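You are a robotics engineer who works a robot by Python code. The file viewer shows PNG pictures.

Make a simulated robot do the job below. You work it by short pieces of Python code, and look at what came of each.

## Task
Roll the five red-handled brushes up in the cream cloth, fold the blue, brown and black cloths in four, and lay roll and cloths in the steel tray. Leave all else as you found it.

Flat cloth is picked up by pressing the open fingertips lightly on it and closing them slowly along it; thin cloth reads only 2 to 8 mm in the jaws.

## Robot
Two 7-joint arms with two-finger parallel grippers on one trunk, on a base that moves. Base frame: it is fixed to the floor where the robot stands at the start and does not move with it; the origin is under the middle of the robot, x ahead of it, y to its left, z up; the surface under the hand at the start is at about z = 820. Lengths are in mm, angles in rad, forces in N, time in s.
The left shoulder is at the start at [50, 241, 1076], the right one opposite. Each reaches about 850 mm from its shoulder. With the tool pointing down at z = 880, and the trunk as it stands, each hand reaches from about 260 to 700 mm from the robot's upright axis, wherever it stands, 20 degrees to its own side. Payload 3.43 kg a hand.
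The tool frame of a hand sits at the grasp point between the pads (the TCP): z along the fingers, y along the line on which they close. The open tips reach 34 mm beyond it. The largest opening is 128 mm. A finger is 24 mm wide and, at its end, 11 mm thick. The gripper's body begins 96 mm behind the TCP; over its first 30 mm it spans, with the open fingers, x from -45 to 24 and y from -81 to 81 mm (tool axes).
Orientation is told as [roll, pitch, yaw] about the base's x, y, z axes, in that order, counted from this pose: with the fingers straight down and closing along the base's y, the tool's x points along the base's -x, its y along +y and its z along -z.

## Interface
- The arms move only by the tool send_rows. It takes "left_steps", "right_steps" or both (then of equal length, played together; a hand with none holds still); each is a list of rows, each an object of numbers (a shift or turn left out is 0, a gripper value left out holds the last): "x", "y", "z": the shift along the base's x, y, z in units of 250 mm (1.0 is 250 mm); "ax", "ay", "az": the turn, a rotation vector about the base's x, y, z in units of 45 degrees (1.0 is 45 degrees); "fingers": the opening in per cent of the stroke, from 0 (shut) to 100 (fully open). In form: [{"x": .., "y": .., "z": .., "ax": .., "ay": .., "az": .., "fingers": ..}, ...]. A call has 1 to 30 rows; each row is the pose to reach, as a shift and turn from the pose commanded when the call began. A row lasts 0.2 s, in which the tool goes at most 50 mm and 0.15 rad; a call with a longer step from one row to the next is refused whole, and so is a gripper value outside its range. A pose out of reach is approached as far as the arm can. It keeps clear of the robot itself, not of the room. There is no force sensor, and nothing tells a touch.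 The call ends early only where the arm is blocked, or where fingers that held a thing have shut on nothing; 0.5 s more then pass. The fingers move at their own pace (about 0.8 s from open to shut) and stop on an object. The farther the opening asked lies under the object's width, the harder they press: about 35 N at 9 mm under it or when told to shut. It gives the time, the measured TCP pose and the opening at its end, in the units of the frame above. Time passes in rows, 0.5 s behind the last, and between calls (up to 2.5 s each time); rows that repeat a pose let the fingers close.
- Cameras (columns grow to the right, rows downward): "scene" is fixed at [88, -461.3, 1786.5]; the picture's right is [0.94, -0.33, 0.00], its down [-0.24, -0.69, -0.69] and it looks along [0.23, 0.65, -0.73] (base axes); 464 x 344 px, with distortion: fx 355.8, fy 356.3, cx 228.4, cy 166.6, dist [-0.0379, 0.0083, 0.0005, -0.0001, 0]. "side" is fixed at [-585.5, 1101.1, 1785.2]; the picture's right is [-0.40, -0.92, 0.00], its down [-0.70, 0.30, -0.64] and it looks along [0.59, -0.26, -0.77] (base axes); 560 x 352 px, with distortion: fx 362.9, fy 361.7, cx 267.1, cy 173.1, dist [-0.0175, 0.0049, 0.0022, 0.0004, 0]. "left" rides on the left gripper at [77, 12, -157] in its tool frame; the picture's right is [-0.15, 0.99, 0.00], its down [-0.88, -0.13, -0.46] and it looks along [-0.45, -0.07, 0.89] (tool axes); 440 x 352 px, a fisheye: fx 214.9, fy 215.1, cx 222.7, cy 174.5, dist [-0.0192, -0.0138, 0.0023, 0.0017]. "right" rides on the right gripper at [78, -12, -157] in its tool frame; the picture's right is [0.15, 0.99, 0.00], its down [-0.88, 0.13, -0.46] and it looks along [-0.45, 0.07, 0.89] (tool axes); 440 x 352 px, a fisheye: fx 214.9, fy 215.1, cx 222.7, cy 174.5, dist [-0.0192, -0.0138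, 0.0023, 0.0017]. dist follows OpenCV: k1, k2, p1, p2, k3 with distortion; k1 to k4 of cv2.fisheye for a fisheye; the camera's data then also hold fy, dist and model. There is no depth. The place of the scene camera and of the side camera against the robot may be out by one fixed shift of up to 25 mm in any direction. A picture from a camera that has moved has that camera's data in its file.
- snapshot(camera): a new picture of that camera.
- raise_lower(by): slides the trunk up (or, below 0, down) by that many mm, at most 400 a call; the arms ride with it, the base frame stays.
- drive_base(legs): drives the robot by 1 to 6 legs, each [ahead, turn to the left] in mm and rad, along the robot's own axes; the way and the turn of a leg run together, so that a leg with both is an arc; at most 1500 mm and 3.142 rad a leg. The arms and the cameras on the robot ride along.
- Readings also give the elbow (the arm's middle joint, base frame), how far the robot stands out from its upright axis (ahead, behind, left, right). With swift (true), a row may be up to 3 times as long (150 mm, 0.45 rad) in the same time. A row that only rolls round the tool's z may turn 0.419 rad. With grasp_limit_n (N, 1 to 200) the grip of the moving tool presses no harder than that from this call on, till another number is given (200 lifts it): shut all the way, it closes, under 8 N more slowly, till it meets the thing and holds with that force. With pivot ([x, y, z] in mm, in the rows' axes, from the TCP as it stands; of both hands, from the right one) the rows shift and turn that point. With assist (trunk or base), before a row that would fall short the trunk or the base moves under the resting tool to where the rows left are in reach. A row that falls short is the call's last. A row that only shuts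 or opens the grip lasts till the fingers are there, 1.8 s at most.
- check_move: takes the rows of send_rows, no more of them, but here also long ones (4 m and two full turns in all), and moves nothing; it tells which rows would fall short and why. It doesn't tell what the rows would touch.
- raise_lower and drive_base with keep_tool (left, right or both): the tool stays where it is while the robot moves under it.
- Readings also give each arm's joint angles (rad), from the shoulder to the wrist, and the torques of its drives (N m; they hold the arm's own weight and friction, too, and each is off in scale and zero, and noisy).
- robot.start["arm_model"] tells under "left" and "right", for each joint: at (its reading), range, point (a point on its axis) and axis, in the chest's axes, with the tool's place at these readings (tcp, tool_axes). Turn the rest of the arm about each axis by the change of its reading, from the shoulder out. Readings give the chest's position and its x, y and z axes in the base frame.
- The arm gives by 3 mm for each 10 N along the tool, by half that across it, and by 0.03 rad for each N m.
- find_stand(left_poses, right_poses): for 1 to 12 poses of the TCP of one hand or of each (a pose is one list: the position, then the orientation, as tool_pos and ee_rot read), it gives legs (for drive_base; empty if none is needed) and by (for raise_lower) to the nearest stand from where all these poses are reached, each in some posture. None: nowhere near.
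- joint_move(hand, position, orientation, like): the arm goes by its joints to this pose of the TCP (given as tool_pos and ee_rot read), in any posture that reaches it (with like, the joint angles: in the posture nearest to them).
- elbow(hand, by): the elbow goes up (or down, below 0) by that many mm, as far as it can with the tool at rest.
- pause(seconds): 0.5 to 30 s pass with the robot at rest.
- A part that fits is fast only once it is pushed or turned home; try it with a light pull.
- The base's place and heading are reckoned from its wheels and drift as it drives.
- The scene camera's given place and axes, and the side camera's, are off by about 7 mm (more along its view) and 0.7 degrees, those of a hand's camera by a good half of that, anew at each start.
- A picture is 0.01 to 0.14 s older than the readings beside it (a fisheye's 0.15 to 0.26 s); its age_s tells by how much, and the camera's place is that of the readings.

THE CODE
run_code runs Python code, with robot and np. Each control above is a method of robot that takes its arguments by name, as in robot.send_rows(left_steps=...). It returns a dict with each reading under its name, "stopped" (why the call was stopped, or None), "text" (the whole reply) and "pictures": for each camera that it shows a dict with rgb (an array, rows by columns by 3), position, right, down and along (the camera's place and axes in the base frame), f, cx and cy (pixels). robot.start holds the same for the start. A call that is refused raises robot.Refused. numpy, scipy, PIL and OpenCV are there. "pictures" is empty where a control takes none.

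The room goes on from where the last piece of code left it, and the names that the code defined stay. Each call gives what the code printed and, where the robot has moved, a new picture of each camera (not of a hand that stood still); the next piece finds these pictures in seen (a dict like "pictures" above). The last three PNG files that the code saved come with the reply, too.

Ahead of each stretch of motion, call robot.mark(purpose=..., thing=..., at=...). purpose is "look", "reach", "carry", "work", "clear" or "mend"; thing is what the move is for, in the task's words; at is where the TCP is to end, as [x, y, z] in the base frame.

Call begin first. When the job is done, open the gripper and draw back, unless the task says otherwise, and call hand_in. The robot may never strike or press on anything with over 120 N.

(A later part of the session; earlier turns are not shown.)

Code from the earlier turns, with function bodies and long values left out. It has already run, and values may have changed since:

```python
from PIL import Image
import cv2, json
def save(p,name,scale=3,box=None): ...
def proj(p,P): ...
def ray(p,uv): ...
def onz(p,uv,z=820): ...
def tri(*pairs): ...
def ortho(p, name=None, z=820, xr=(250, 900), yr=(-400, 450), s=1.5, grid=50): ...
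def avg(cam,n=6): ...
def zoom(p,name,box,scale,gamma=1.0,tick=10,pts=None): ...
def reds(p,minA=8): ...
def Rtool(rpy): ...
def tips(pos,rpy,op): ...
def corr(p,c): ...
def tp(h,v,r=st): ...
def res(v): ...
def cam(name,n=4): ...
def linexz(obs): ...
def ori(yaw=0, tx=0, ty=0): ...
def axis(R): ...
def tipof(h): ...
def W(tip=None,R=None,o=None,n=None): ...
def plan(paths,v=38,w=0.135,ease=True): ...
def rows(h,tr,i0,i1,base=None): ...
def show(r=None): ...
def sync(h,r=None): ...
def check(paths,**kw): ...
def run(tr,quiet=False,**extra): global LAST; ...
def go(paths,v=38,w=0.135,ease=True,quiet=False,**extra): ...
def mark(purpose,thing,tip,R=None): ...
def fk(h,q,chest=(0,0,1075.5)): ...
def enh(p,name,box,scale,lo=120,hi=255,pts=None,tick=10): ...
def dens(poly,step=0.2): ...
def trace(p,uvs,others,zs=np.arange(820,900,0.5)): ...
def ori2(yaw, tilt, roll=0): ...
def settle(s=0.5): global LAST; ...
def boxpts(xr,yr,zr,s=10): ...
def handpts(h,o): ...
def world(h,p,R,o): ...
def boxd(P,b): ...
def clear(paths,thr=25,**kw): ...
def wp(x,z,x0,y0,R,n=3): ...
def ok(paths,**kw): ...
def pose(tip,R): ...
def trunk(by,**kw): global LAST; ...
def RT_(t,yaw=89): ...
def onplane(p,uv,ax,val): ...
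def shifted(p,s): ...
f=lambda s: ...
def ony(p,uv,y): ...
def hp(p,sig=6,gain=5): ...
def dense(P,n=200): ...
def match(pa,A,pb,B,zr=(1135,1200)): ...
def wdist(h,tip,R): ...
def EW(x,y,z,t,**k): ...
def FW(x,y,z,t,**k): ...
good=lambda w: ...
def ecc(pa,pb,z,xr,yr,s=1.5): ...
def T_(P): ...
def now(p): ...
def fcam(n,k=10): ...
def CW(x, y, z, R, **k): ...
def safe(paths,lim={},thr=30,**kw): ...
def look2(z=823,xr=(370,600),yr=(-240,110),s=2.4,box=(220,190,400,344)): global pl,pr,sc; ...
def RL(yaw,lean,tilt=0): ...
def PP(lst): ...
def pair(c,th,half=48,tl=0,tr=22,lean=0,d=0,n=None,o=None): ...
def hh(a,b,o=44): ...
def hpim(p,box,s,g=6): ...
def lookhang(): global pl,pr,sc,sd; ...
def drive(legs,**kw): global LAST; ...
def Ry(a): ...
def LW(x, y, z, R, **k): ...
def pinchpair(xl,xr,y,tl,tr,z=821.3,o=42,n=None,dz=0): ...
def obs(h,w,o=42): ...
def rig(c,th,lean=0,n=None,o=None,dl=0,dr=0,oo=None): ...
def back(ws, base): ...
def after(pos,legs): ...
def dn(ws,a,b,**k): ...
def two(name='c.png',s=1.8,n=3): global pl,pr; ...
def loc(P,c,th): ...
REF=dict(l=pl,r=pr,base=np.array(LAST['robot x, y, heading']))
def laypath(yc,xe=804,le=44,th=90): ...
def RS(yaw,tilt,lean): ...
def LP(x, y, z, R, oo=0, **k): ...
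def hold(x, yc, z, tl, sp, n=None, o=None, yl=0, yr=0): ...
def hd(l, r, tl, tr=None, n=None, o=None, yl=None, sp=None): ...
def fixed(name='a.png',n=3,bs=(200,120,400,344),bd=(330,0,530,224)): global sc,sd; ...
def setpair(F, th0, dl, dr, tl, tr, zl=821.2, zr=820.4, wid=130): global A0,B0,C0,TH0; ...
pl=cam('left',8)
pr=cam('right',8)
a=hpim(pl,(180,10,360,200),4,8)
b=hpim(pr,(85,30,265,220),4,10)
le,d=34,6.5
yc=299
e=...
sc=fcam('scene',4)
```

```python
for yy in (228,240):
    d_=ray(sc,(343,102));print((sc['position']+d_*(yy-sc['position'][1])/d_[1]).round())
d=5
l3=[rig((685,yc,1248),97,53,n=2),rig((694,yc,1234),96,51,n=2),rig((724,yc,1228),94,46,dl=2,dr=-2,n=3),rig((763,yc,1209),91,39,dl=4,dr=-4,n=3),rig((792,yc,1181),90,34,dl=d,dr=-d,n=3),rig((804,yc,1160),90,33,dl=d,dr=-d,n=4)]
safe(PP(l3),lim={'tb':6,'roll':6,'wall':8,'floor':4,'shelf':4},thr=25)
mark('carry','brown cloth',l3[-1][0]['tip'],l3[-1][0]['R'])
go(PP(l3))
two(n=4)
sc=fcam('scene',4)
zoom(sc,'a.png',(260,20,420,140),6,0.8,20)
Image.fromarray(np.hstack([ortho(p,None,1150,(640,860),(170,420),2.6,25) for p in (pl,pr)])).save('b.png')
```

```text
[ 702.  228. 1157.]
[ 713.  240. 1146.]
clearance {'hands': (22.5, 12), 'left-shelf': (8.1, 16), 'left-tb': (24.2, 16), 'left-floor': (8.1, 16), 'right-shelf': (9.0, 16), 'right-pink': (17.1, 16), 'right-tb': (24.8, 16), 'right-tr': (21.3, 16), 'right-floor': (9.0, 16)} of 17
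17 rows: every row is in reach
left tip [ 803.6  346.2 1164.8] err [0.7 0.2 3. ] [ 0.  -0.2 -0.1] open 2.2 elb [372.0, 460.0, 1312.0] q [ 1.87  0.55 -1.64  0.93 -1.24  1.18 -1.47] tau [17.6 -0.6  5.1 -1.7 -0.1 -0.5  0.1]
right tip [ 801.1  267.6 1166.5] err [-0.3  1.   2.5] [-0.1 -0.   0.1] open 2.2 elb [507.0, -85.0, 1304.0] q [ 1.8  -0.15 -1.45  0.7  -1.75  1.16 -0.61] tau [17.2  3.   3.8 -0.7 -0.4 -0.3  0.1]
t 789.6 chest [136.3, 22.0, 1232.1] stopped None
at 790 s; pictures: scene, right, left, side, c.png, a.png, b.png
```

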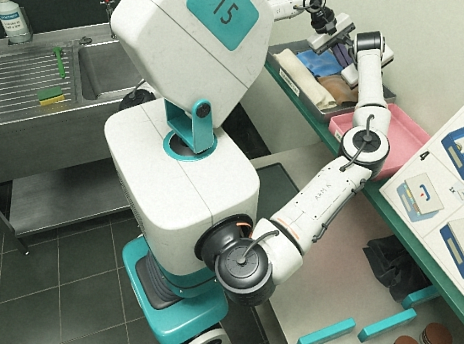

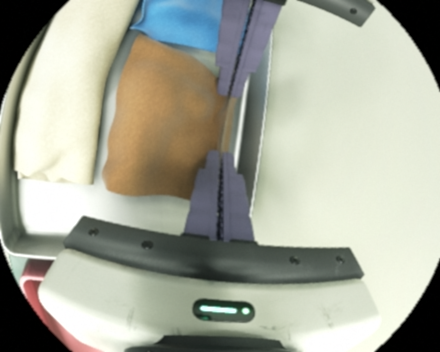

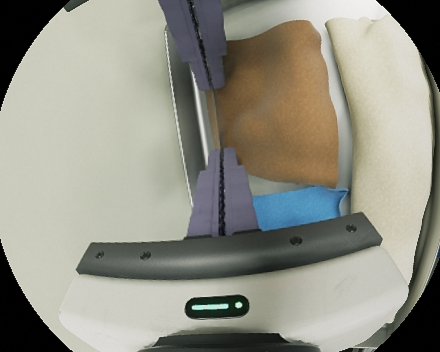

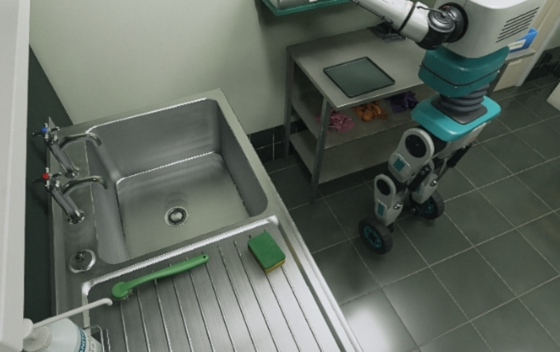

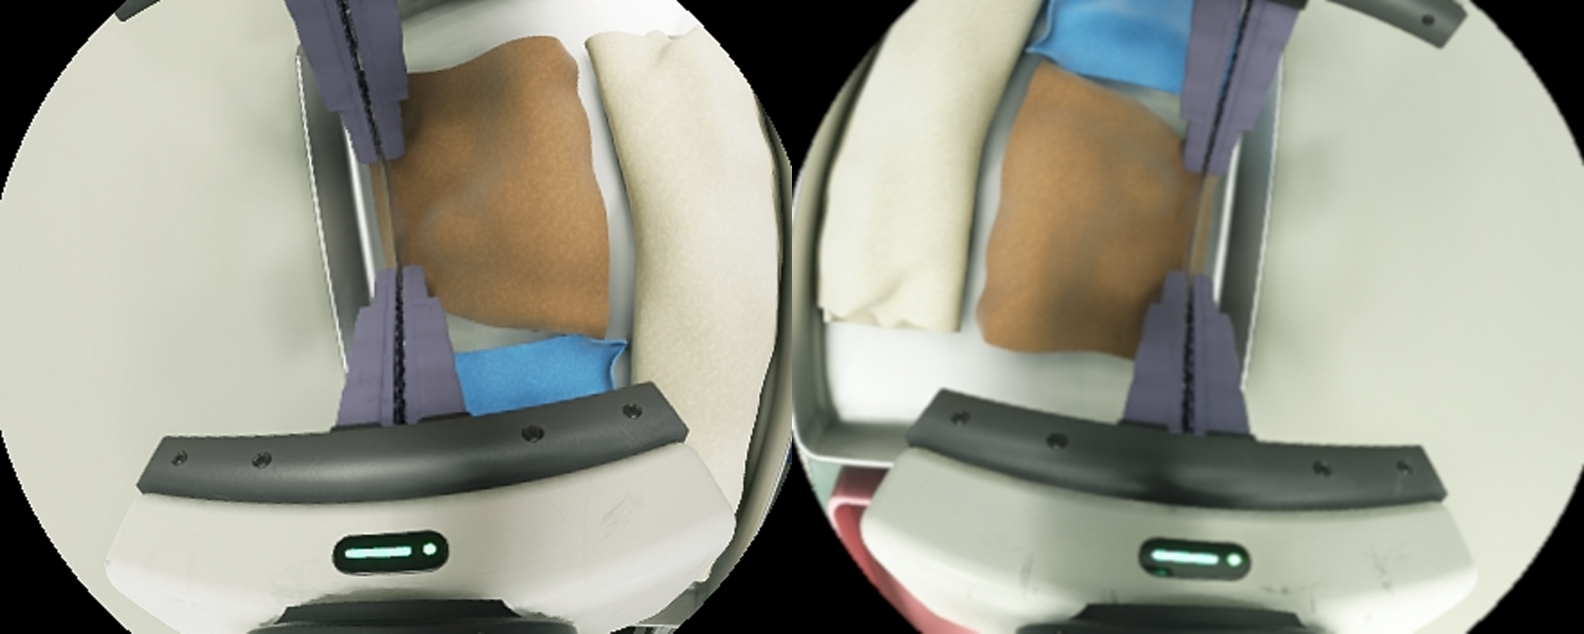

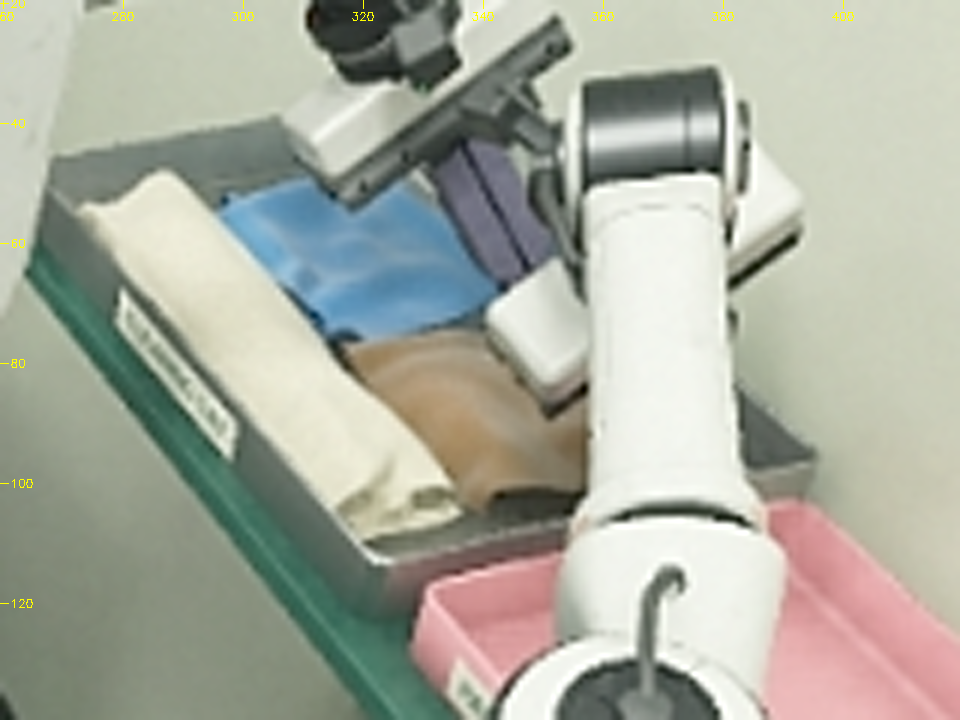

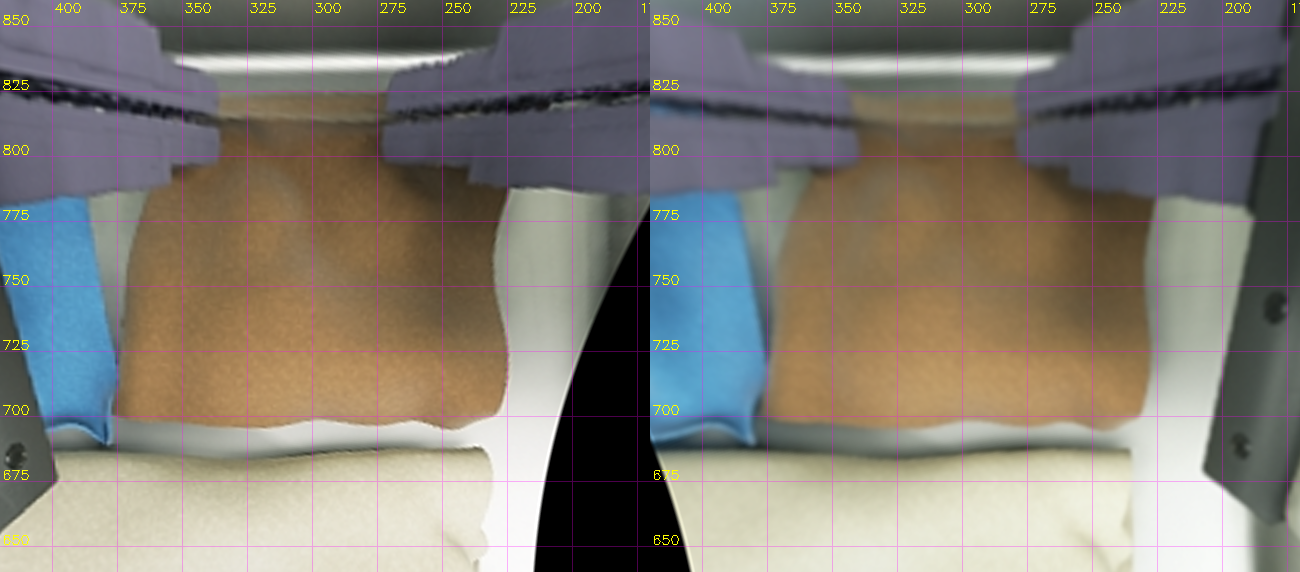

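```python
sc=fcam('scene',20);pl=cam('left',10);pr=cam('right',10)
a=zoom(sc,None,(312,70,366,112),14,0.5,10);b=hpim(sc,(312,70,366,112),14,6)[:,756:]
Image.fromarray(np.hstack([a,b])).save('a.png')
a=hpim(pl,(180,10,360,200),4,12);b=hpim(pr,(85,30,265,220),4,14)
Image.fromarray(np.vstack([a,b])).save('b.png')
for u_ in ((338,103),(342,101.5),(348,100.5),(355,101)):
    d_=ray(sc,u_);print((sc['position']+d_*(228-sc['position'][1])/d_[1]).round())
```

```text
[ 686.  228. 1157.]
[ 698.  228. 1160.]
[ 719.  228. 1158.]
[ 745.  228. 1151.]
at 790 s; pictures: a.png, b.png
```

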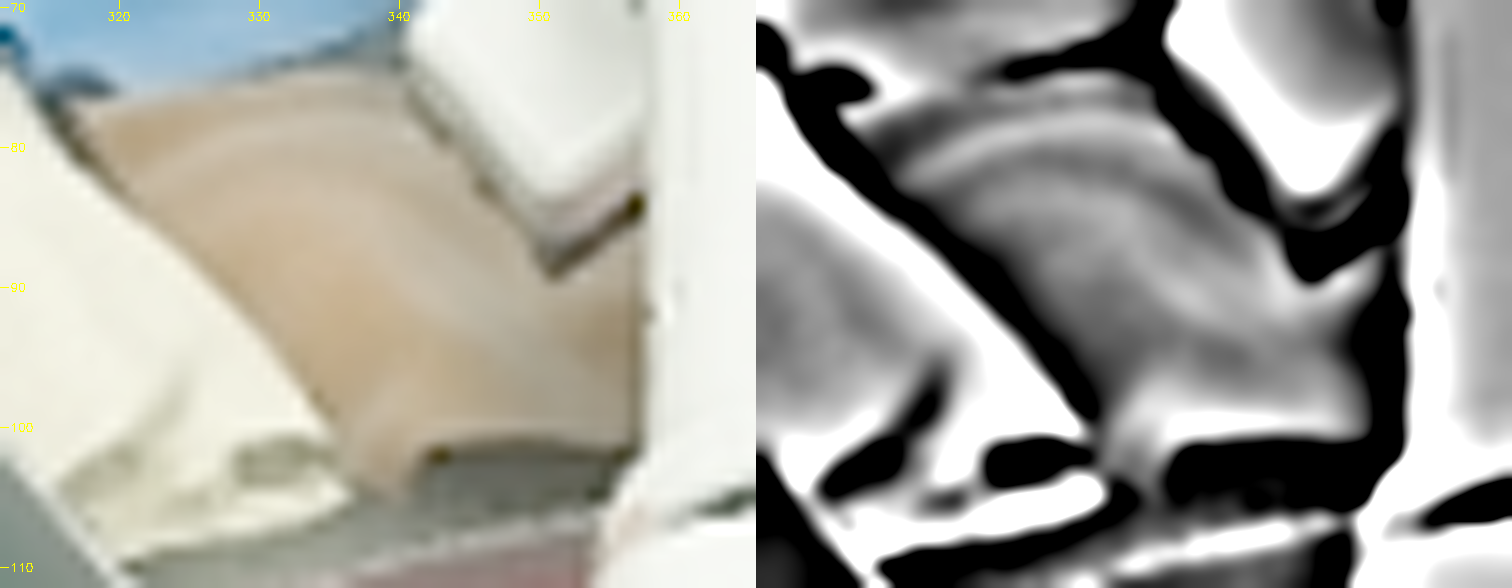

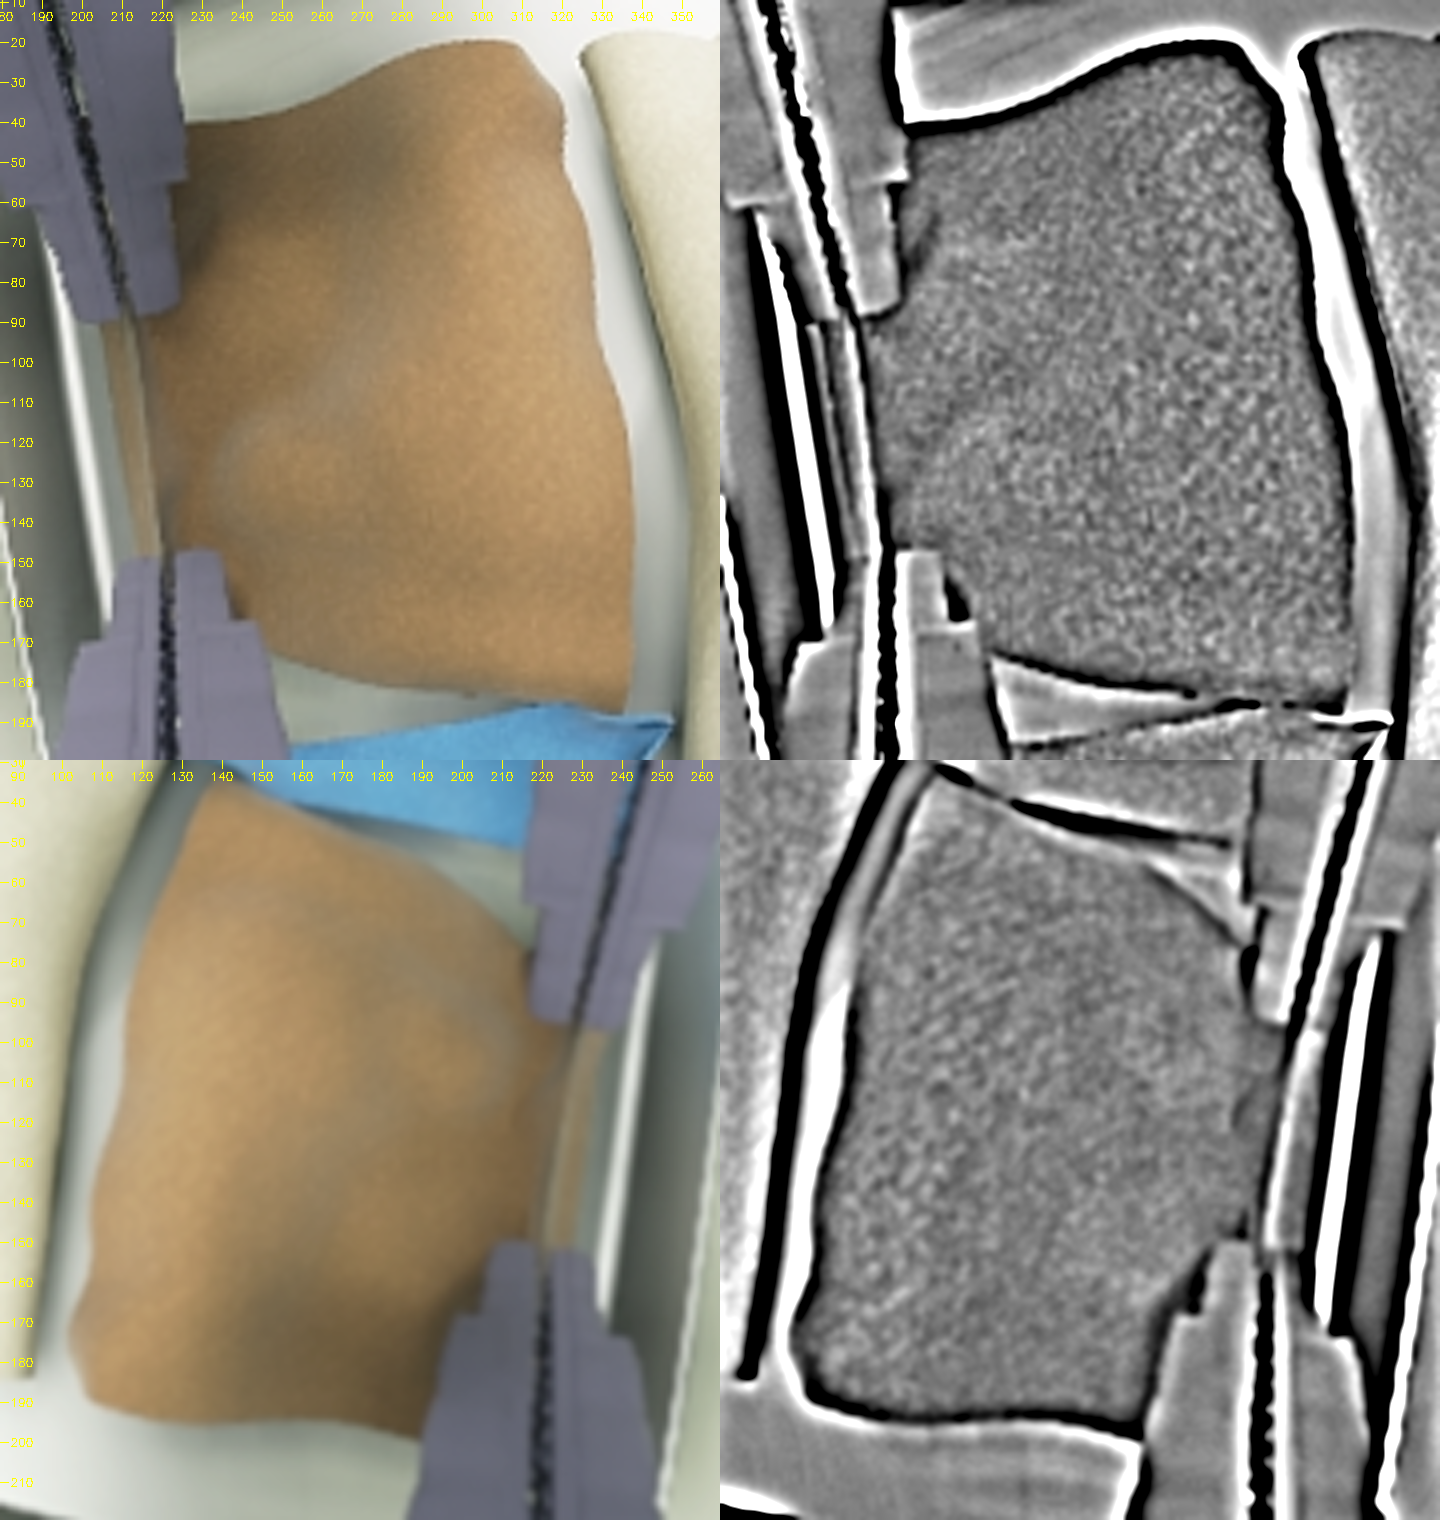

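```python
pl=cam('left',24);pr=cam('right',24)
def hmap(pa,pb,xr,yr,zs,s=1.5,win=9,offs=(-4,-3,-2,-1,0,1,2,3,4),ax=0):
    f=lambda g:cv2.GaussianBlur(g,(0,0),1.3)-cv2.GaussianBlur(g,(0,0),5)
    def gi(p):
        q=dict(p);q['rgb']=np.asarray(p['rgb'],np.float32).mean(2);return q
    qa,qb=gi(pa),gi(pb);best={}
    for o in offs:
        C=[]
        for z in zs:
            A=f(ortho(qa,None,z,xr,yr,s,0));B=f(ortho(qb,None,z,(xr[0]+(o if ax==0 else 0),xr[1]+(o if ax==0 else 0)),(yr[0]+(o if ax else 0),yr[1]+(o if ax else 0)),s,0))[:A.shape[0],:A.shape[1]]
            A=np.clip(A,-1.5,1.5);B=np.clip(B,-1.5,1.5);G=lambda x:cv2.GaussianBlur(x,(0,0),win)
            C.append(G(A*B)/np.sqrt(G(A*A)*G(B*B)+1e-6))
        best[o]=np.array(C)
    return best
zs=np.arange(1138,1185,1.5)
Bs=hmap(pl,pr,(690,810),(225,380),zs)
for o,C in Bs.items(): print(o,C.max(0)[20:-20,25:-25].mean().round(3))
o=max(Bs,key=lambda o:Bs[o].max(0)[20:-20,25:-25].mean());C=Bs[o];Z=zs[C.argmax(0)]
print('y:',[int(380-j/1.5) for j in range(10,Z.shape[1],20)])
for i in range(8,Z.shape[0],14): print(int(810-i/1.5),Z[i,10::20].astype(int),C.max(0)[i,10::20].round(1))
```

```text
-4 0.321
-3 0.383
-2 0.529
-1 0.694
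0 0.693
1 0.526
2 0.367
3 0.291
4 0.25
y: [373, 360, 346, 333, 320, 306, 293, 280, 266, 253, 240, 226]
804 [1162 1174 1169 1163 1165 1163 1163 1183 1157 1160 1162 1162] [0.5 0.7 0.8 0.9 0.9 0.9 0.9 0.8 0.7 0.7 0.8 0.7]
795 [1163 1178 1172 1165 1168 1171 1172 1168 1165 1174 1171 1169] [0.6 0.7 0.8 0.9 0.8 0.7 0.8 0.8 0.8 0.6 0.6 0.6]
786 [1184 1184 1184 1166 1157 1184 1151 1154 1154 1184 1184 1184] [0.6 0.6 0.8 0.7 0.7 0.6 0.6 0.8 0.8 0.6 0.5 0.6]
776 [1148 1150 1151 1154 1159 1159 1150 1153 1156 1151 1150 1150] [0.8 0.8 0.6 0.4 0.8 0.6 0.7 0.8 0.8 0.6 0.7 0.8]
767 [1148 1151 1154 1156 1157 1157 1151 1151 1153 1151 1148 1148] [0.6 0.7 0.5 0.3 0.8 0.6 0.7 0.9 0.9 0.7 0.8 1. ]
758 [1138 1154 1156 1157 1159 1157 1153 1151 1151 1151 1150 1148] [0.4 0.3 0.5 0.5 0.8 0.6 0.6 0.8 0.8 0.8 0.9 1. ]
748 [1184 1184 1157 1160 1160 1160 1156 1154 1153 1153 1150 1150] [0.3 0.4 0.6 0.7 0.8 0.6 0.5 0.7 0.7 0.8 0.9 0.9]
739 [1181 1183 1159 1160 1162 1162 1160 1159 1157 1157 1154 1153] [0.2 0.4 0.7 0.7 0.8 0.8 0.7 0.7 0.7 0.9 0.9 0.9]
730 [1156 1168 1159 1160 1162 1163 1163 1162 1162 1160 1157 1156] [0.3 0.3 0.7 0.7 0.8 0.8 0.8 0.8 0.8 0.8 0.8 0.9]
720 [1156 1151 1159 1159 1160 1163 1163 1163 1163 1160 1159 1157] [0.5 0.6 0.6 0.7 0.8 0.8 0.8 0.9 0.8 0.8 0.8 0.9]
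711 [1160 1151 1153 1157 1159 1160 1162 1160 1160 1159 1159 1159] [0.6 0.6 0.4 0.7 0.7 0.7 0.7 0.8 0.8 0.8 0.9 1. ]
702 [1162 1165 1151 1138 1157 1157 1157 1160 1160 1138 1159 1159] [ 0.4  0.1 -0.1  0.4  0.7  0.8  0.7  0.7  0.8  0.7  0.9  1. ]
692 [1138 1138 1138 1138 1168 1172 1144 1147 1148 1138 1162 1159] [ 0.4  0.1 -0.3  0.2  0.7  0.8  0.8  0.7  0.7  0.7  0.7  1. ]
at 790 s; pictures: none, as the robot has not moved
```

```python
rel=[rig((813,yc,1158),90,33.5,dl=d,dr=-d,n=2),rig((814,yc,1158),90,33.5,dl=d,dr=-d,o=14,n=3),rig((817,yc,1162),90,33.5,dl=d,dr=-d,n=2),rig((796,yc,1200),90,36,dl=d,dr=-d,n=3),rig((752,yc,1255),90,36,dl=d,dr=-d,o=22,n=3)]
mark('clear','brown cloth',rel[-1][0]['tip'],rel[-1][0]['R'])
safe(PP(rel),lim={'tb':4,'roll':6,'wall':8,'floor':1,'shelf':1},thr=22)
go(PP(rel))
two(n=16)
sc=fcam('scene',6)
zoom(sc,'a.png',(260,20,420,140),6,0.8,20)
Image.fromarray(np.hstack([ortho(p,None,1152,(640,860),(170,420),2.6,25) for p in (pl,pr)])).save('b.png')
def heights(pa,pb,xr,yr,zs=np.arange(1138,1200,1.5),win=8,dx=14,dy=20,offs=(-3,-2,-1,0,1,2,3),ax=0):
    Bs=hmap(pa,pb,xr,yr,zs,win=win,offs=offs,ax=ax);o=max(Bs,key=lambda o:Bs[o].max(0)[20:-20,25:-25].mean());C=Bs[o];Z=zs[C.argmax(0)];Q=C.max(0)
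    print('off',o,'y:',[int(yr[1]-j/1.5) for j in range(10,Z.shape[1],dy)])
    for i in range(6,Z.shape[0],dx): print(int(xr[1]-i/1.5),' '.join('%4d'%(z-1144) if q>0.55 else '   .' for z,q in zip(Z[i,10::dy],Q[i,10::dy])))
heights(pl,pr,(690,845),(220,385))
```

```text
clearance {'hands': (22.5, 0), 'left-shelf': (2.1, 4), 'left-wall': (12.4, 6), 'left-tb': (5.4, 6), 'left-floor': (2.1, 4), 'right-shelf': (3.1, 4), 'right-pink': (14.2, 4), 'right-wall': (13.0, 6), 'right-tb': (6.0, 6), 'right-tr': (18.2, 4), 'right-floor': (3.1, 4)} of 13
13 rows: every row is in reach
left tip [ 750.6  346.3 1259.4] err [-0.2  0.2  2.6] [ 0.1 -0.1  0.2] open 22.3 elb [328.0, 485.1, 1352.0] q [ 2.07  0.68 -1.63  1.13 -1.22  1.28 -1.35] tau [16.8 -2.1  5.9 -1.2  0.2 -0.7  0.1]
right tip [ 749.3  266.9 1261.6] err [0.2 0.3 2.7] [-0. -0.  0.] open 22.4 elb [495.0, -101.0, 1356.0] q [ 1.98 -0.11 -1.41  0.87 -1.73  1.3  -0.48] tau [15.7  2.7  4.9 -1.4 -0.3 -0.6  0. ]
t 799.8 chest [136.5, 22.0, 1231.7] stopped None
off 1 y: [378, 365, 351, 338, 325, 311, 298, 285, 271, 258, 245, 231]
841    1    7    7    7    9   16   24   16   16   15    7    9
831   13    7   12   16   21   25   25   25   25   24   22   21
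822   19   19   22   24   33   34   36   36   34   33   31   31
813   34   24   28   37   43   45   46   46   45   43   43   43
803   42   43   49   55   55   55   55   55   55   52   55   54
794    .   55   55   55   55   55   10   55   55   55   55   55
785    .    .    .   31   55   18   13    .    .    .    .    .
775    .    .    .   16    .   22   16    .    .    .    .    .
766    .   15    .   18    .   21    .   10    9    .    .    .
757    .   16   21    .   18   21   15   12   16    .    .   12
747    .    .    .    .   19   24   19   16   16   16   15   12
738   15    .   18   21   21   24   21   19   21   21   15   12
729   13    .   18   16   18   18   18   18   21   24   18   13
719   15    .   15   16   16   16   16   19   19   18   19   15
710   18   18   15   15   13   15   15   16   19   19   21   18
701   24   21   15   12   10   12    1   -3   21   24   22   15
691   25   -6   -6   -6   10   10    1   -3    1   55    .   18
at 800 s; pictures: scene, right, left, side, c.png, a.png, b.png
```

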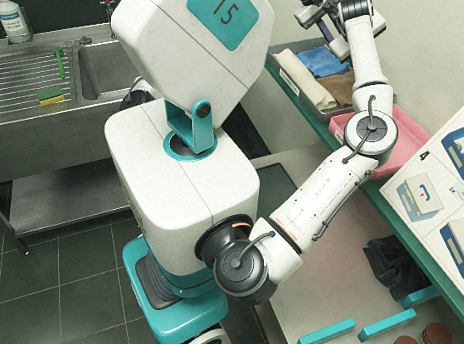

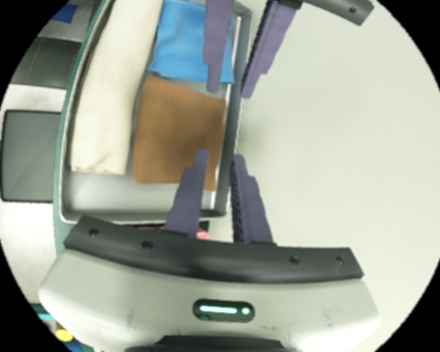

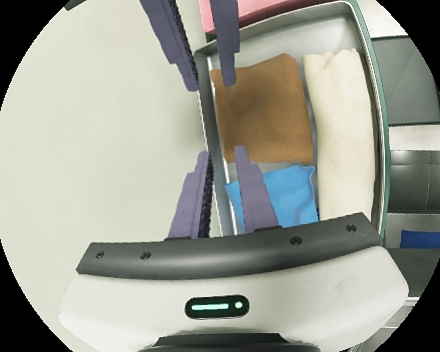

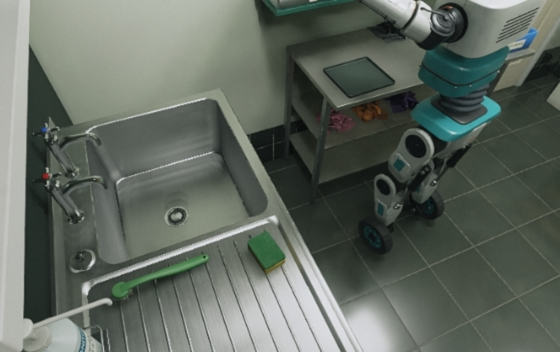

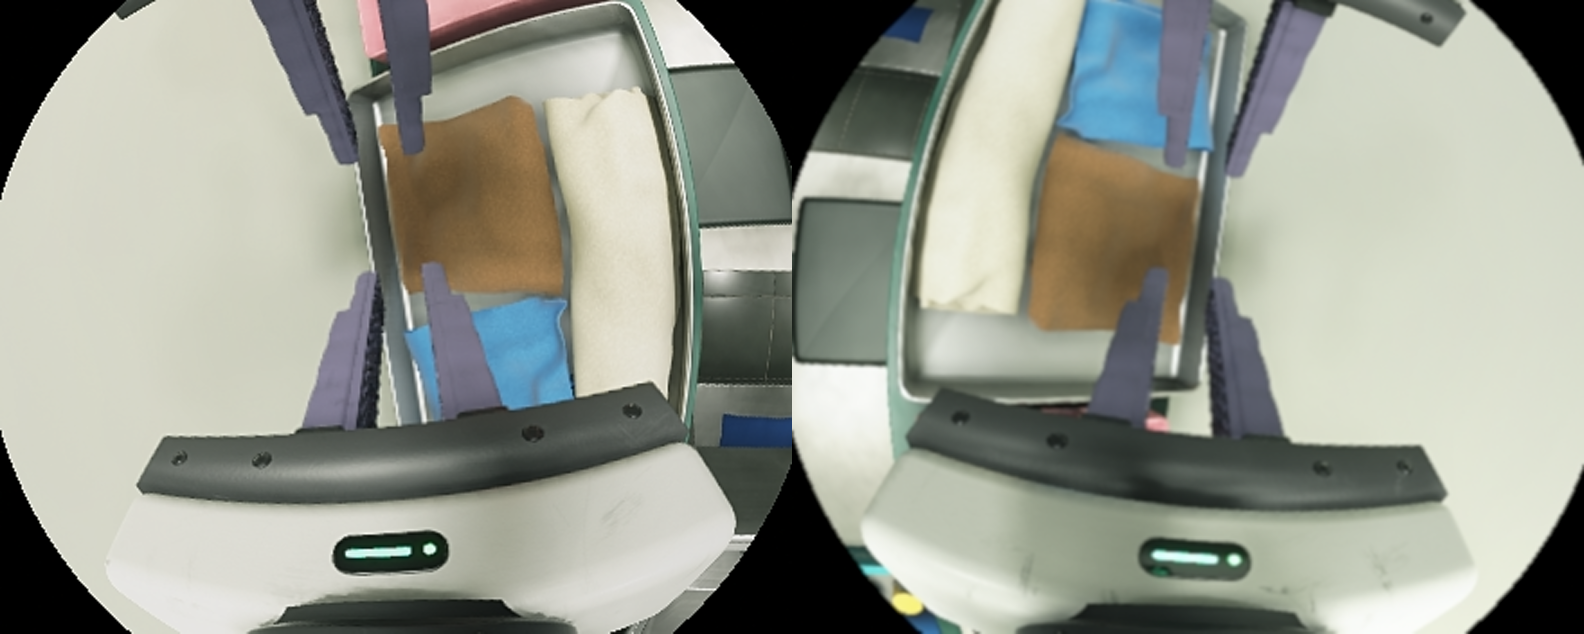

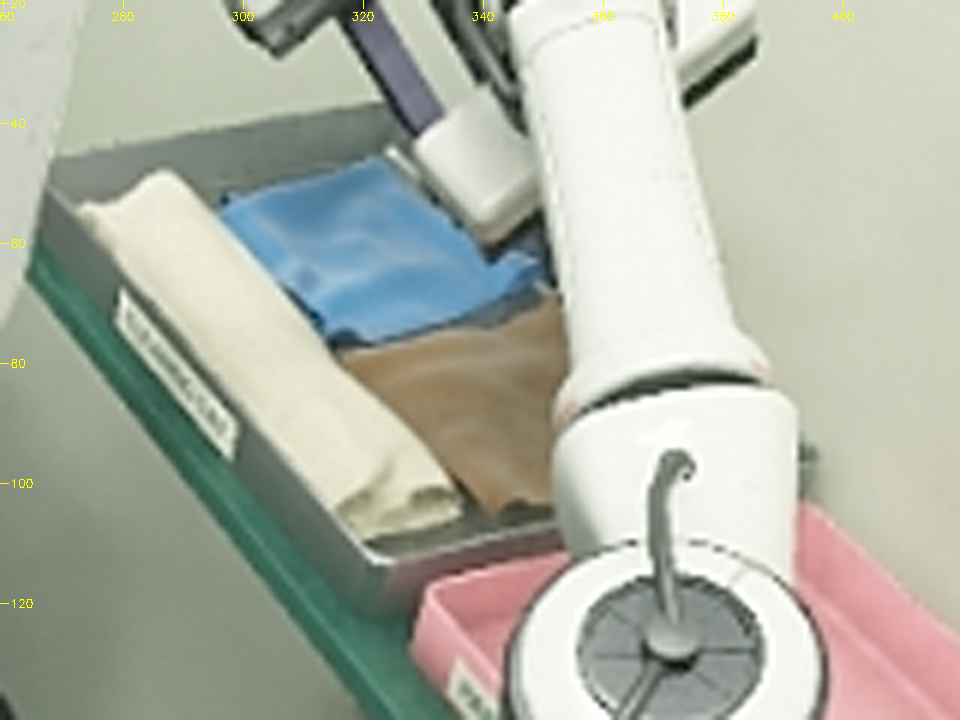

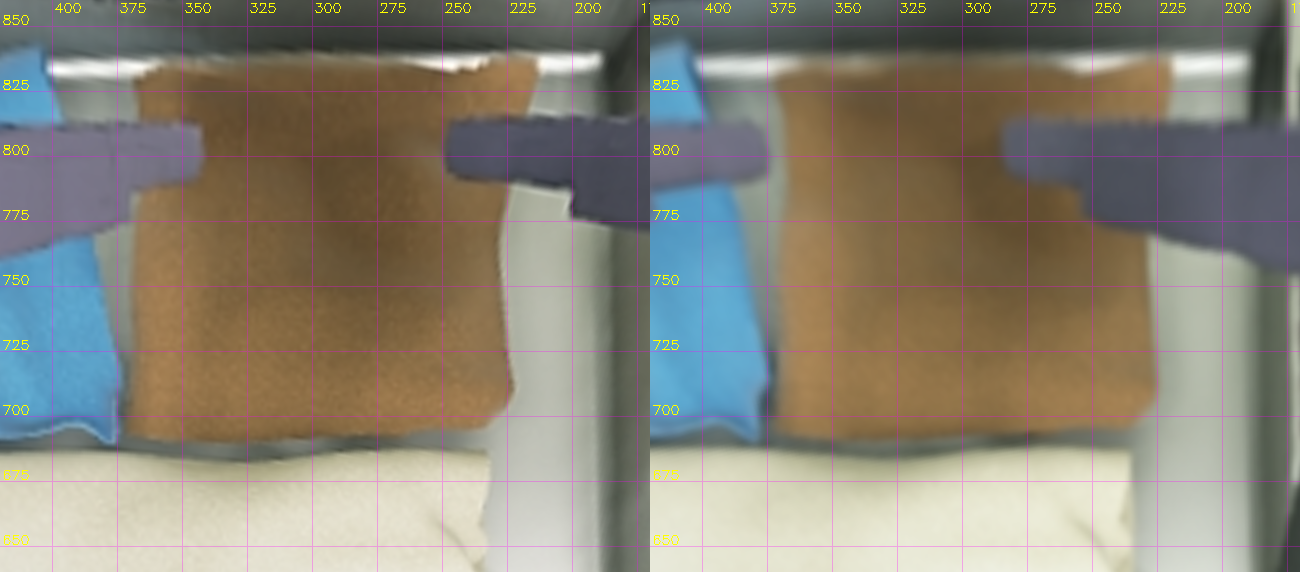

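```python
BROWN=dict(l=pl,r=pr)
LEGB=[[-86,-0.213]]
robot.mark(purpose='reach',thing='black cloth',at=[675.,-75.,850.])
drive(LEGB);show()
two(n=3)
sc=fcam('scene',6)
a=np.hstack([ortho(p,None,838,(360,640),(70,420),1.4,50) for p in (REF['l'],pl,REF['r'],pr)])
Image.fromarray(a).save('b.png')
RLa=ori2(0,-36);RRa=ori2(-180,36)
pa={'left':[W((610,190,1262),RS(55,0,30),o=34),W((530,130,1190),ori2(20,-22)),W((530,40,1000),ori2(0,-28)),W((640,-5,880),RLa,o=31,n=5)],
    'right':[W((560,20,1262),RS(-120,22,25),o=31),W((470,-110,1140),RS(-150,18,12)),W((500,-190,960),ori2(-175,24)),W((612,-205,892),RRa)]}
clear(pa,thr=45);check(pa)
```

```text
None [52.8, 14.6, -0.022] [51.0, 15.7, 1231.7]
left tip [ 718.9  204.1 1260.3] err [0. 0. 0.] [0. 0. 0.] open 22.3 elb [336.0, 429.0, 1352.0] q [ 2.07  0.68 -1.63  1.13 -1.23  1.28 -1.35] tau [16.5 -2.7  5.8 -1.6  0.1 -0.7  0.1]
right tip [ 701.5  126.8 1261.2] err [0. 0. 0.] [0. 0. 0.] open 22.4 elb [376.0, -179.0, 1356.0] q [ 1.98 -0.11 -1.41  0.87 -1.73  1.3  -0.48] tau [16.2  3.   4.9 -1.  -0.3 -0.5  0. ]
t 801.3 chest [51.0, 15.7, 1231.7] stopped None
clearance {'hands': (23.0, 0), 'left-shelf': (38.0, 14), 'right-shelf': (19.7, 24), 'right-card': (11.6, 3), 'right-blk1': (35.9, 22), 'right-blk2': (42.5, 25)} of 26
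26 rows: every row is in reach
at 801 s; pictures: scene, right, left, side, c.png, b.png
```

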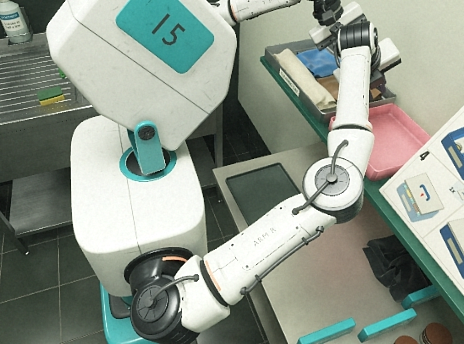

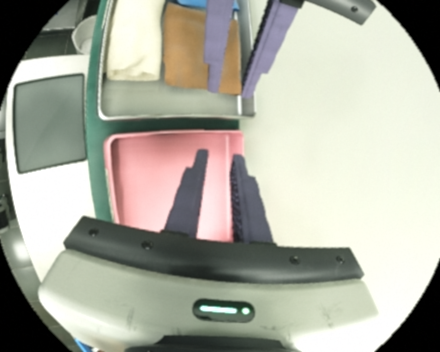

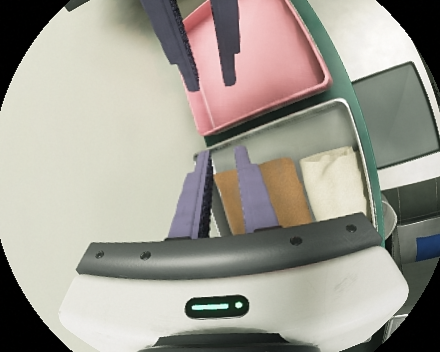

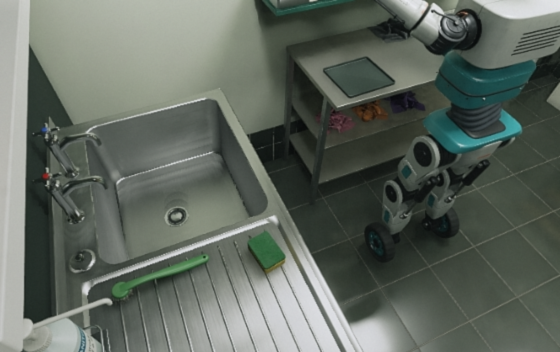

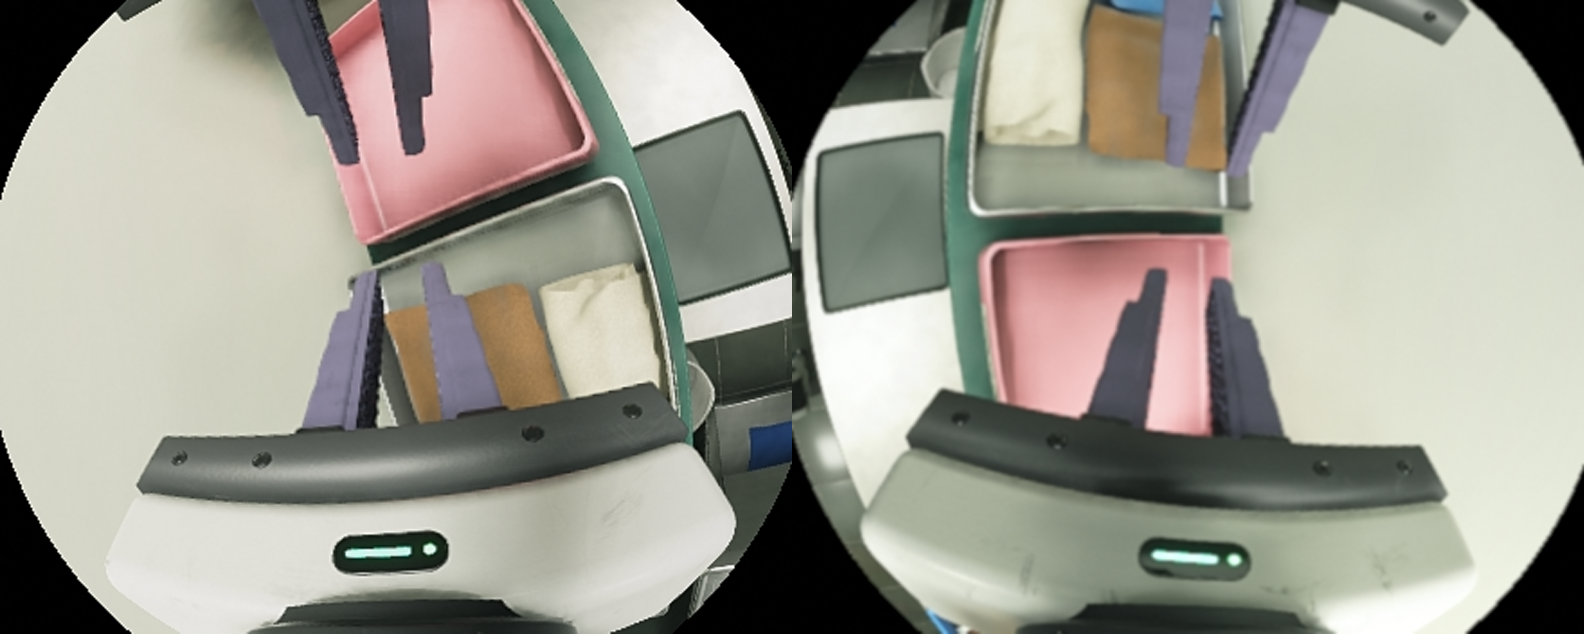

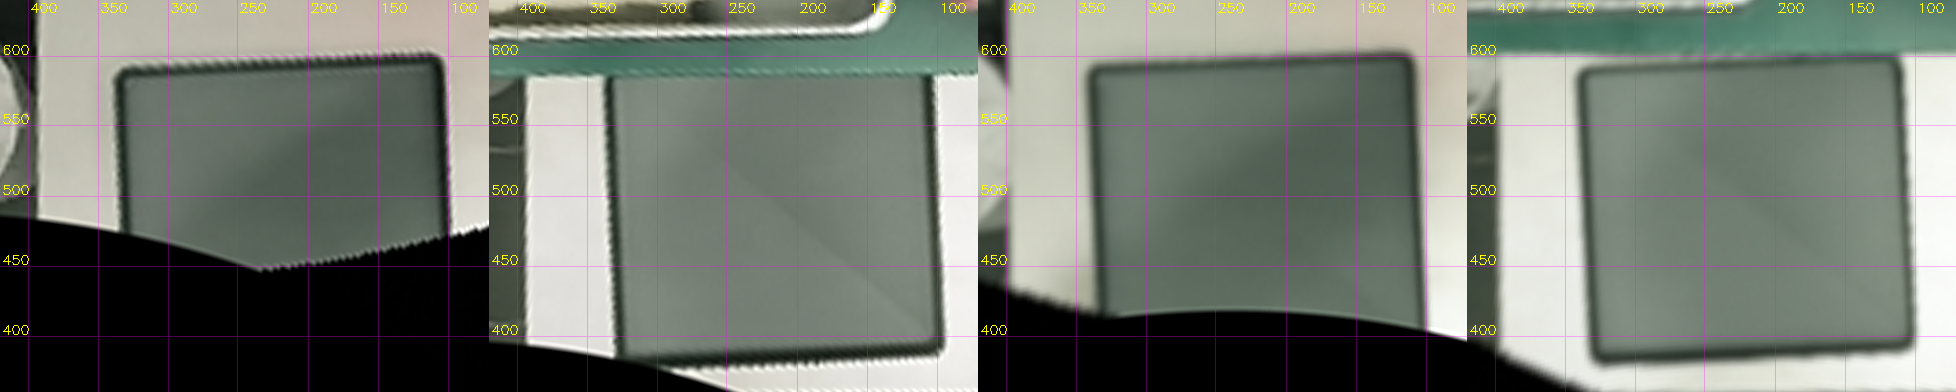

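```python
pa={'left':[W((610,190,1262),RS(55,0,30),o=34),W((525,130,1190),ori2(20,-22)),W((530,30,1000),ori2(0,-28)),W((645,-20,872),RLa,o=31,n=5)],
    'right':[W((552,20,1262),RS(-120,22,25),o=31),W((465,-110,1140),RS(-150,18,12)),W((500,-195,960),ori2(-175,24)),W((610,-215,890),RRa)]}
safe(pa,thr=45)
mark('reach','black cloth',(690,-78,828),RLa)
go(pa)
two(n=12)
def gam(im,g=0.55): return (255*(im/255.)**g).astype(np.uint8)
Image.fromarray(gam(np.hstack([ortho(p,None,824,(620,860),(-290,-30),2.8,25) for p in (pl,pr)]))).save('b.png')
sc=fcam('scene',10)
zoom(sc,'a.png',(340,210,450,320),8,0.55,20)
```

```text
clearance {'hands': (23.0, 0), 'left-shelf': (42.6, 16), 'left-table': (44.9, 27), 'right-shelf': (22.1, 26), 'right-card': (13.0, 3), 'right-blk1': (32.1, 24), 'right-blk2': (32.5, 27)} of 28
28 rows: every row is in reach
left tip [645.7 -19.8 873.3] err [0.8 0.3 1.4] [-0.2  0.2 -0. ] open 31.3 elb [417.0, 233.0, 1240.0] q [ 1.63  0.01 -2.11  1.41 -2.14  1.04 -1.39] tau [17.1  0.7  5.6 -1.6 -0.6  0.2  0.1]
right tip [ 609.7 -215.   891.5] err [-0.1  0.1  1.6] [-0.2  0.3  0.1] open 31.4 elb [293.0, -460.0, 1181.0] q [ 1.34  0.89 -1.68  1.94 -2.43  1.1   1.27] tau [12.9  1.6  6.7  1.1 -0.4 -0.1  0. ]
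t 808.1 chest [51.2, 16.0, 1232.1] stopped None
at 808 s; pictures: scene, right, left, side, c.png, b.png, a.png
```

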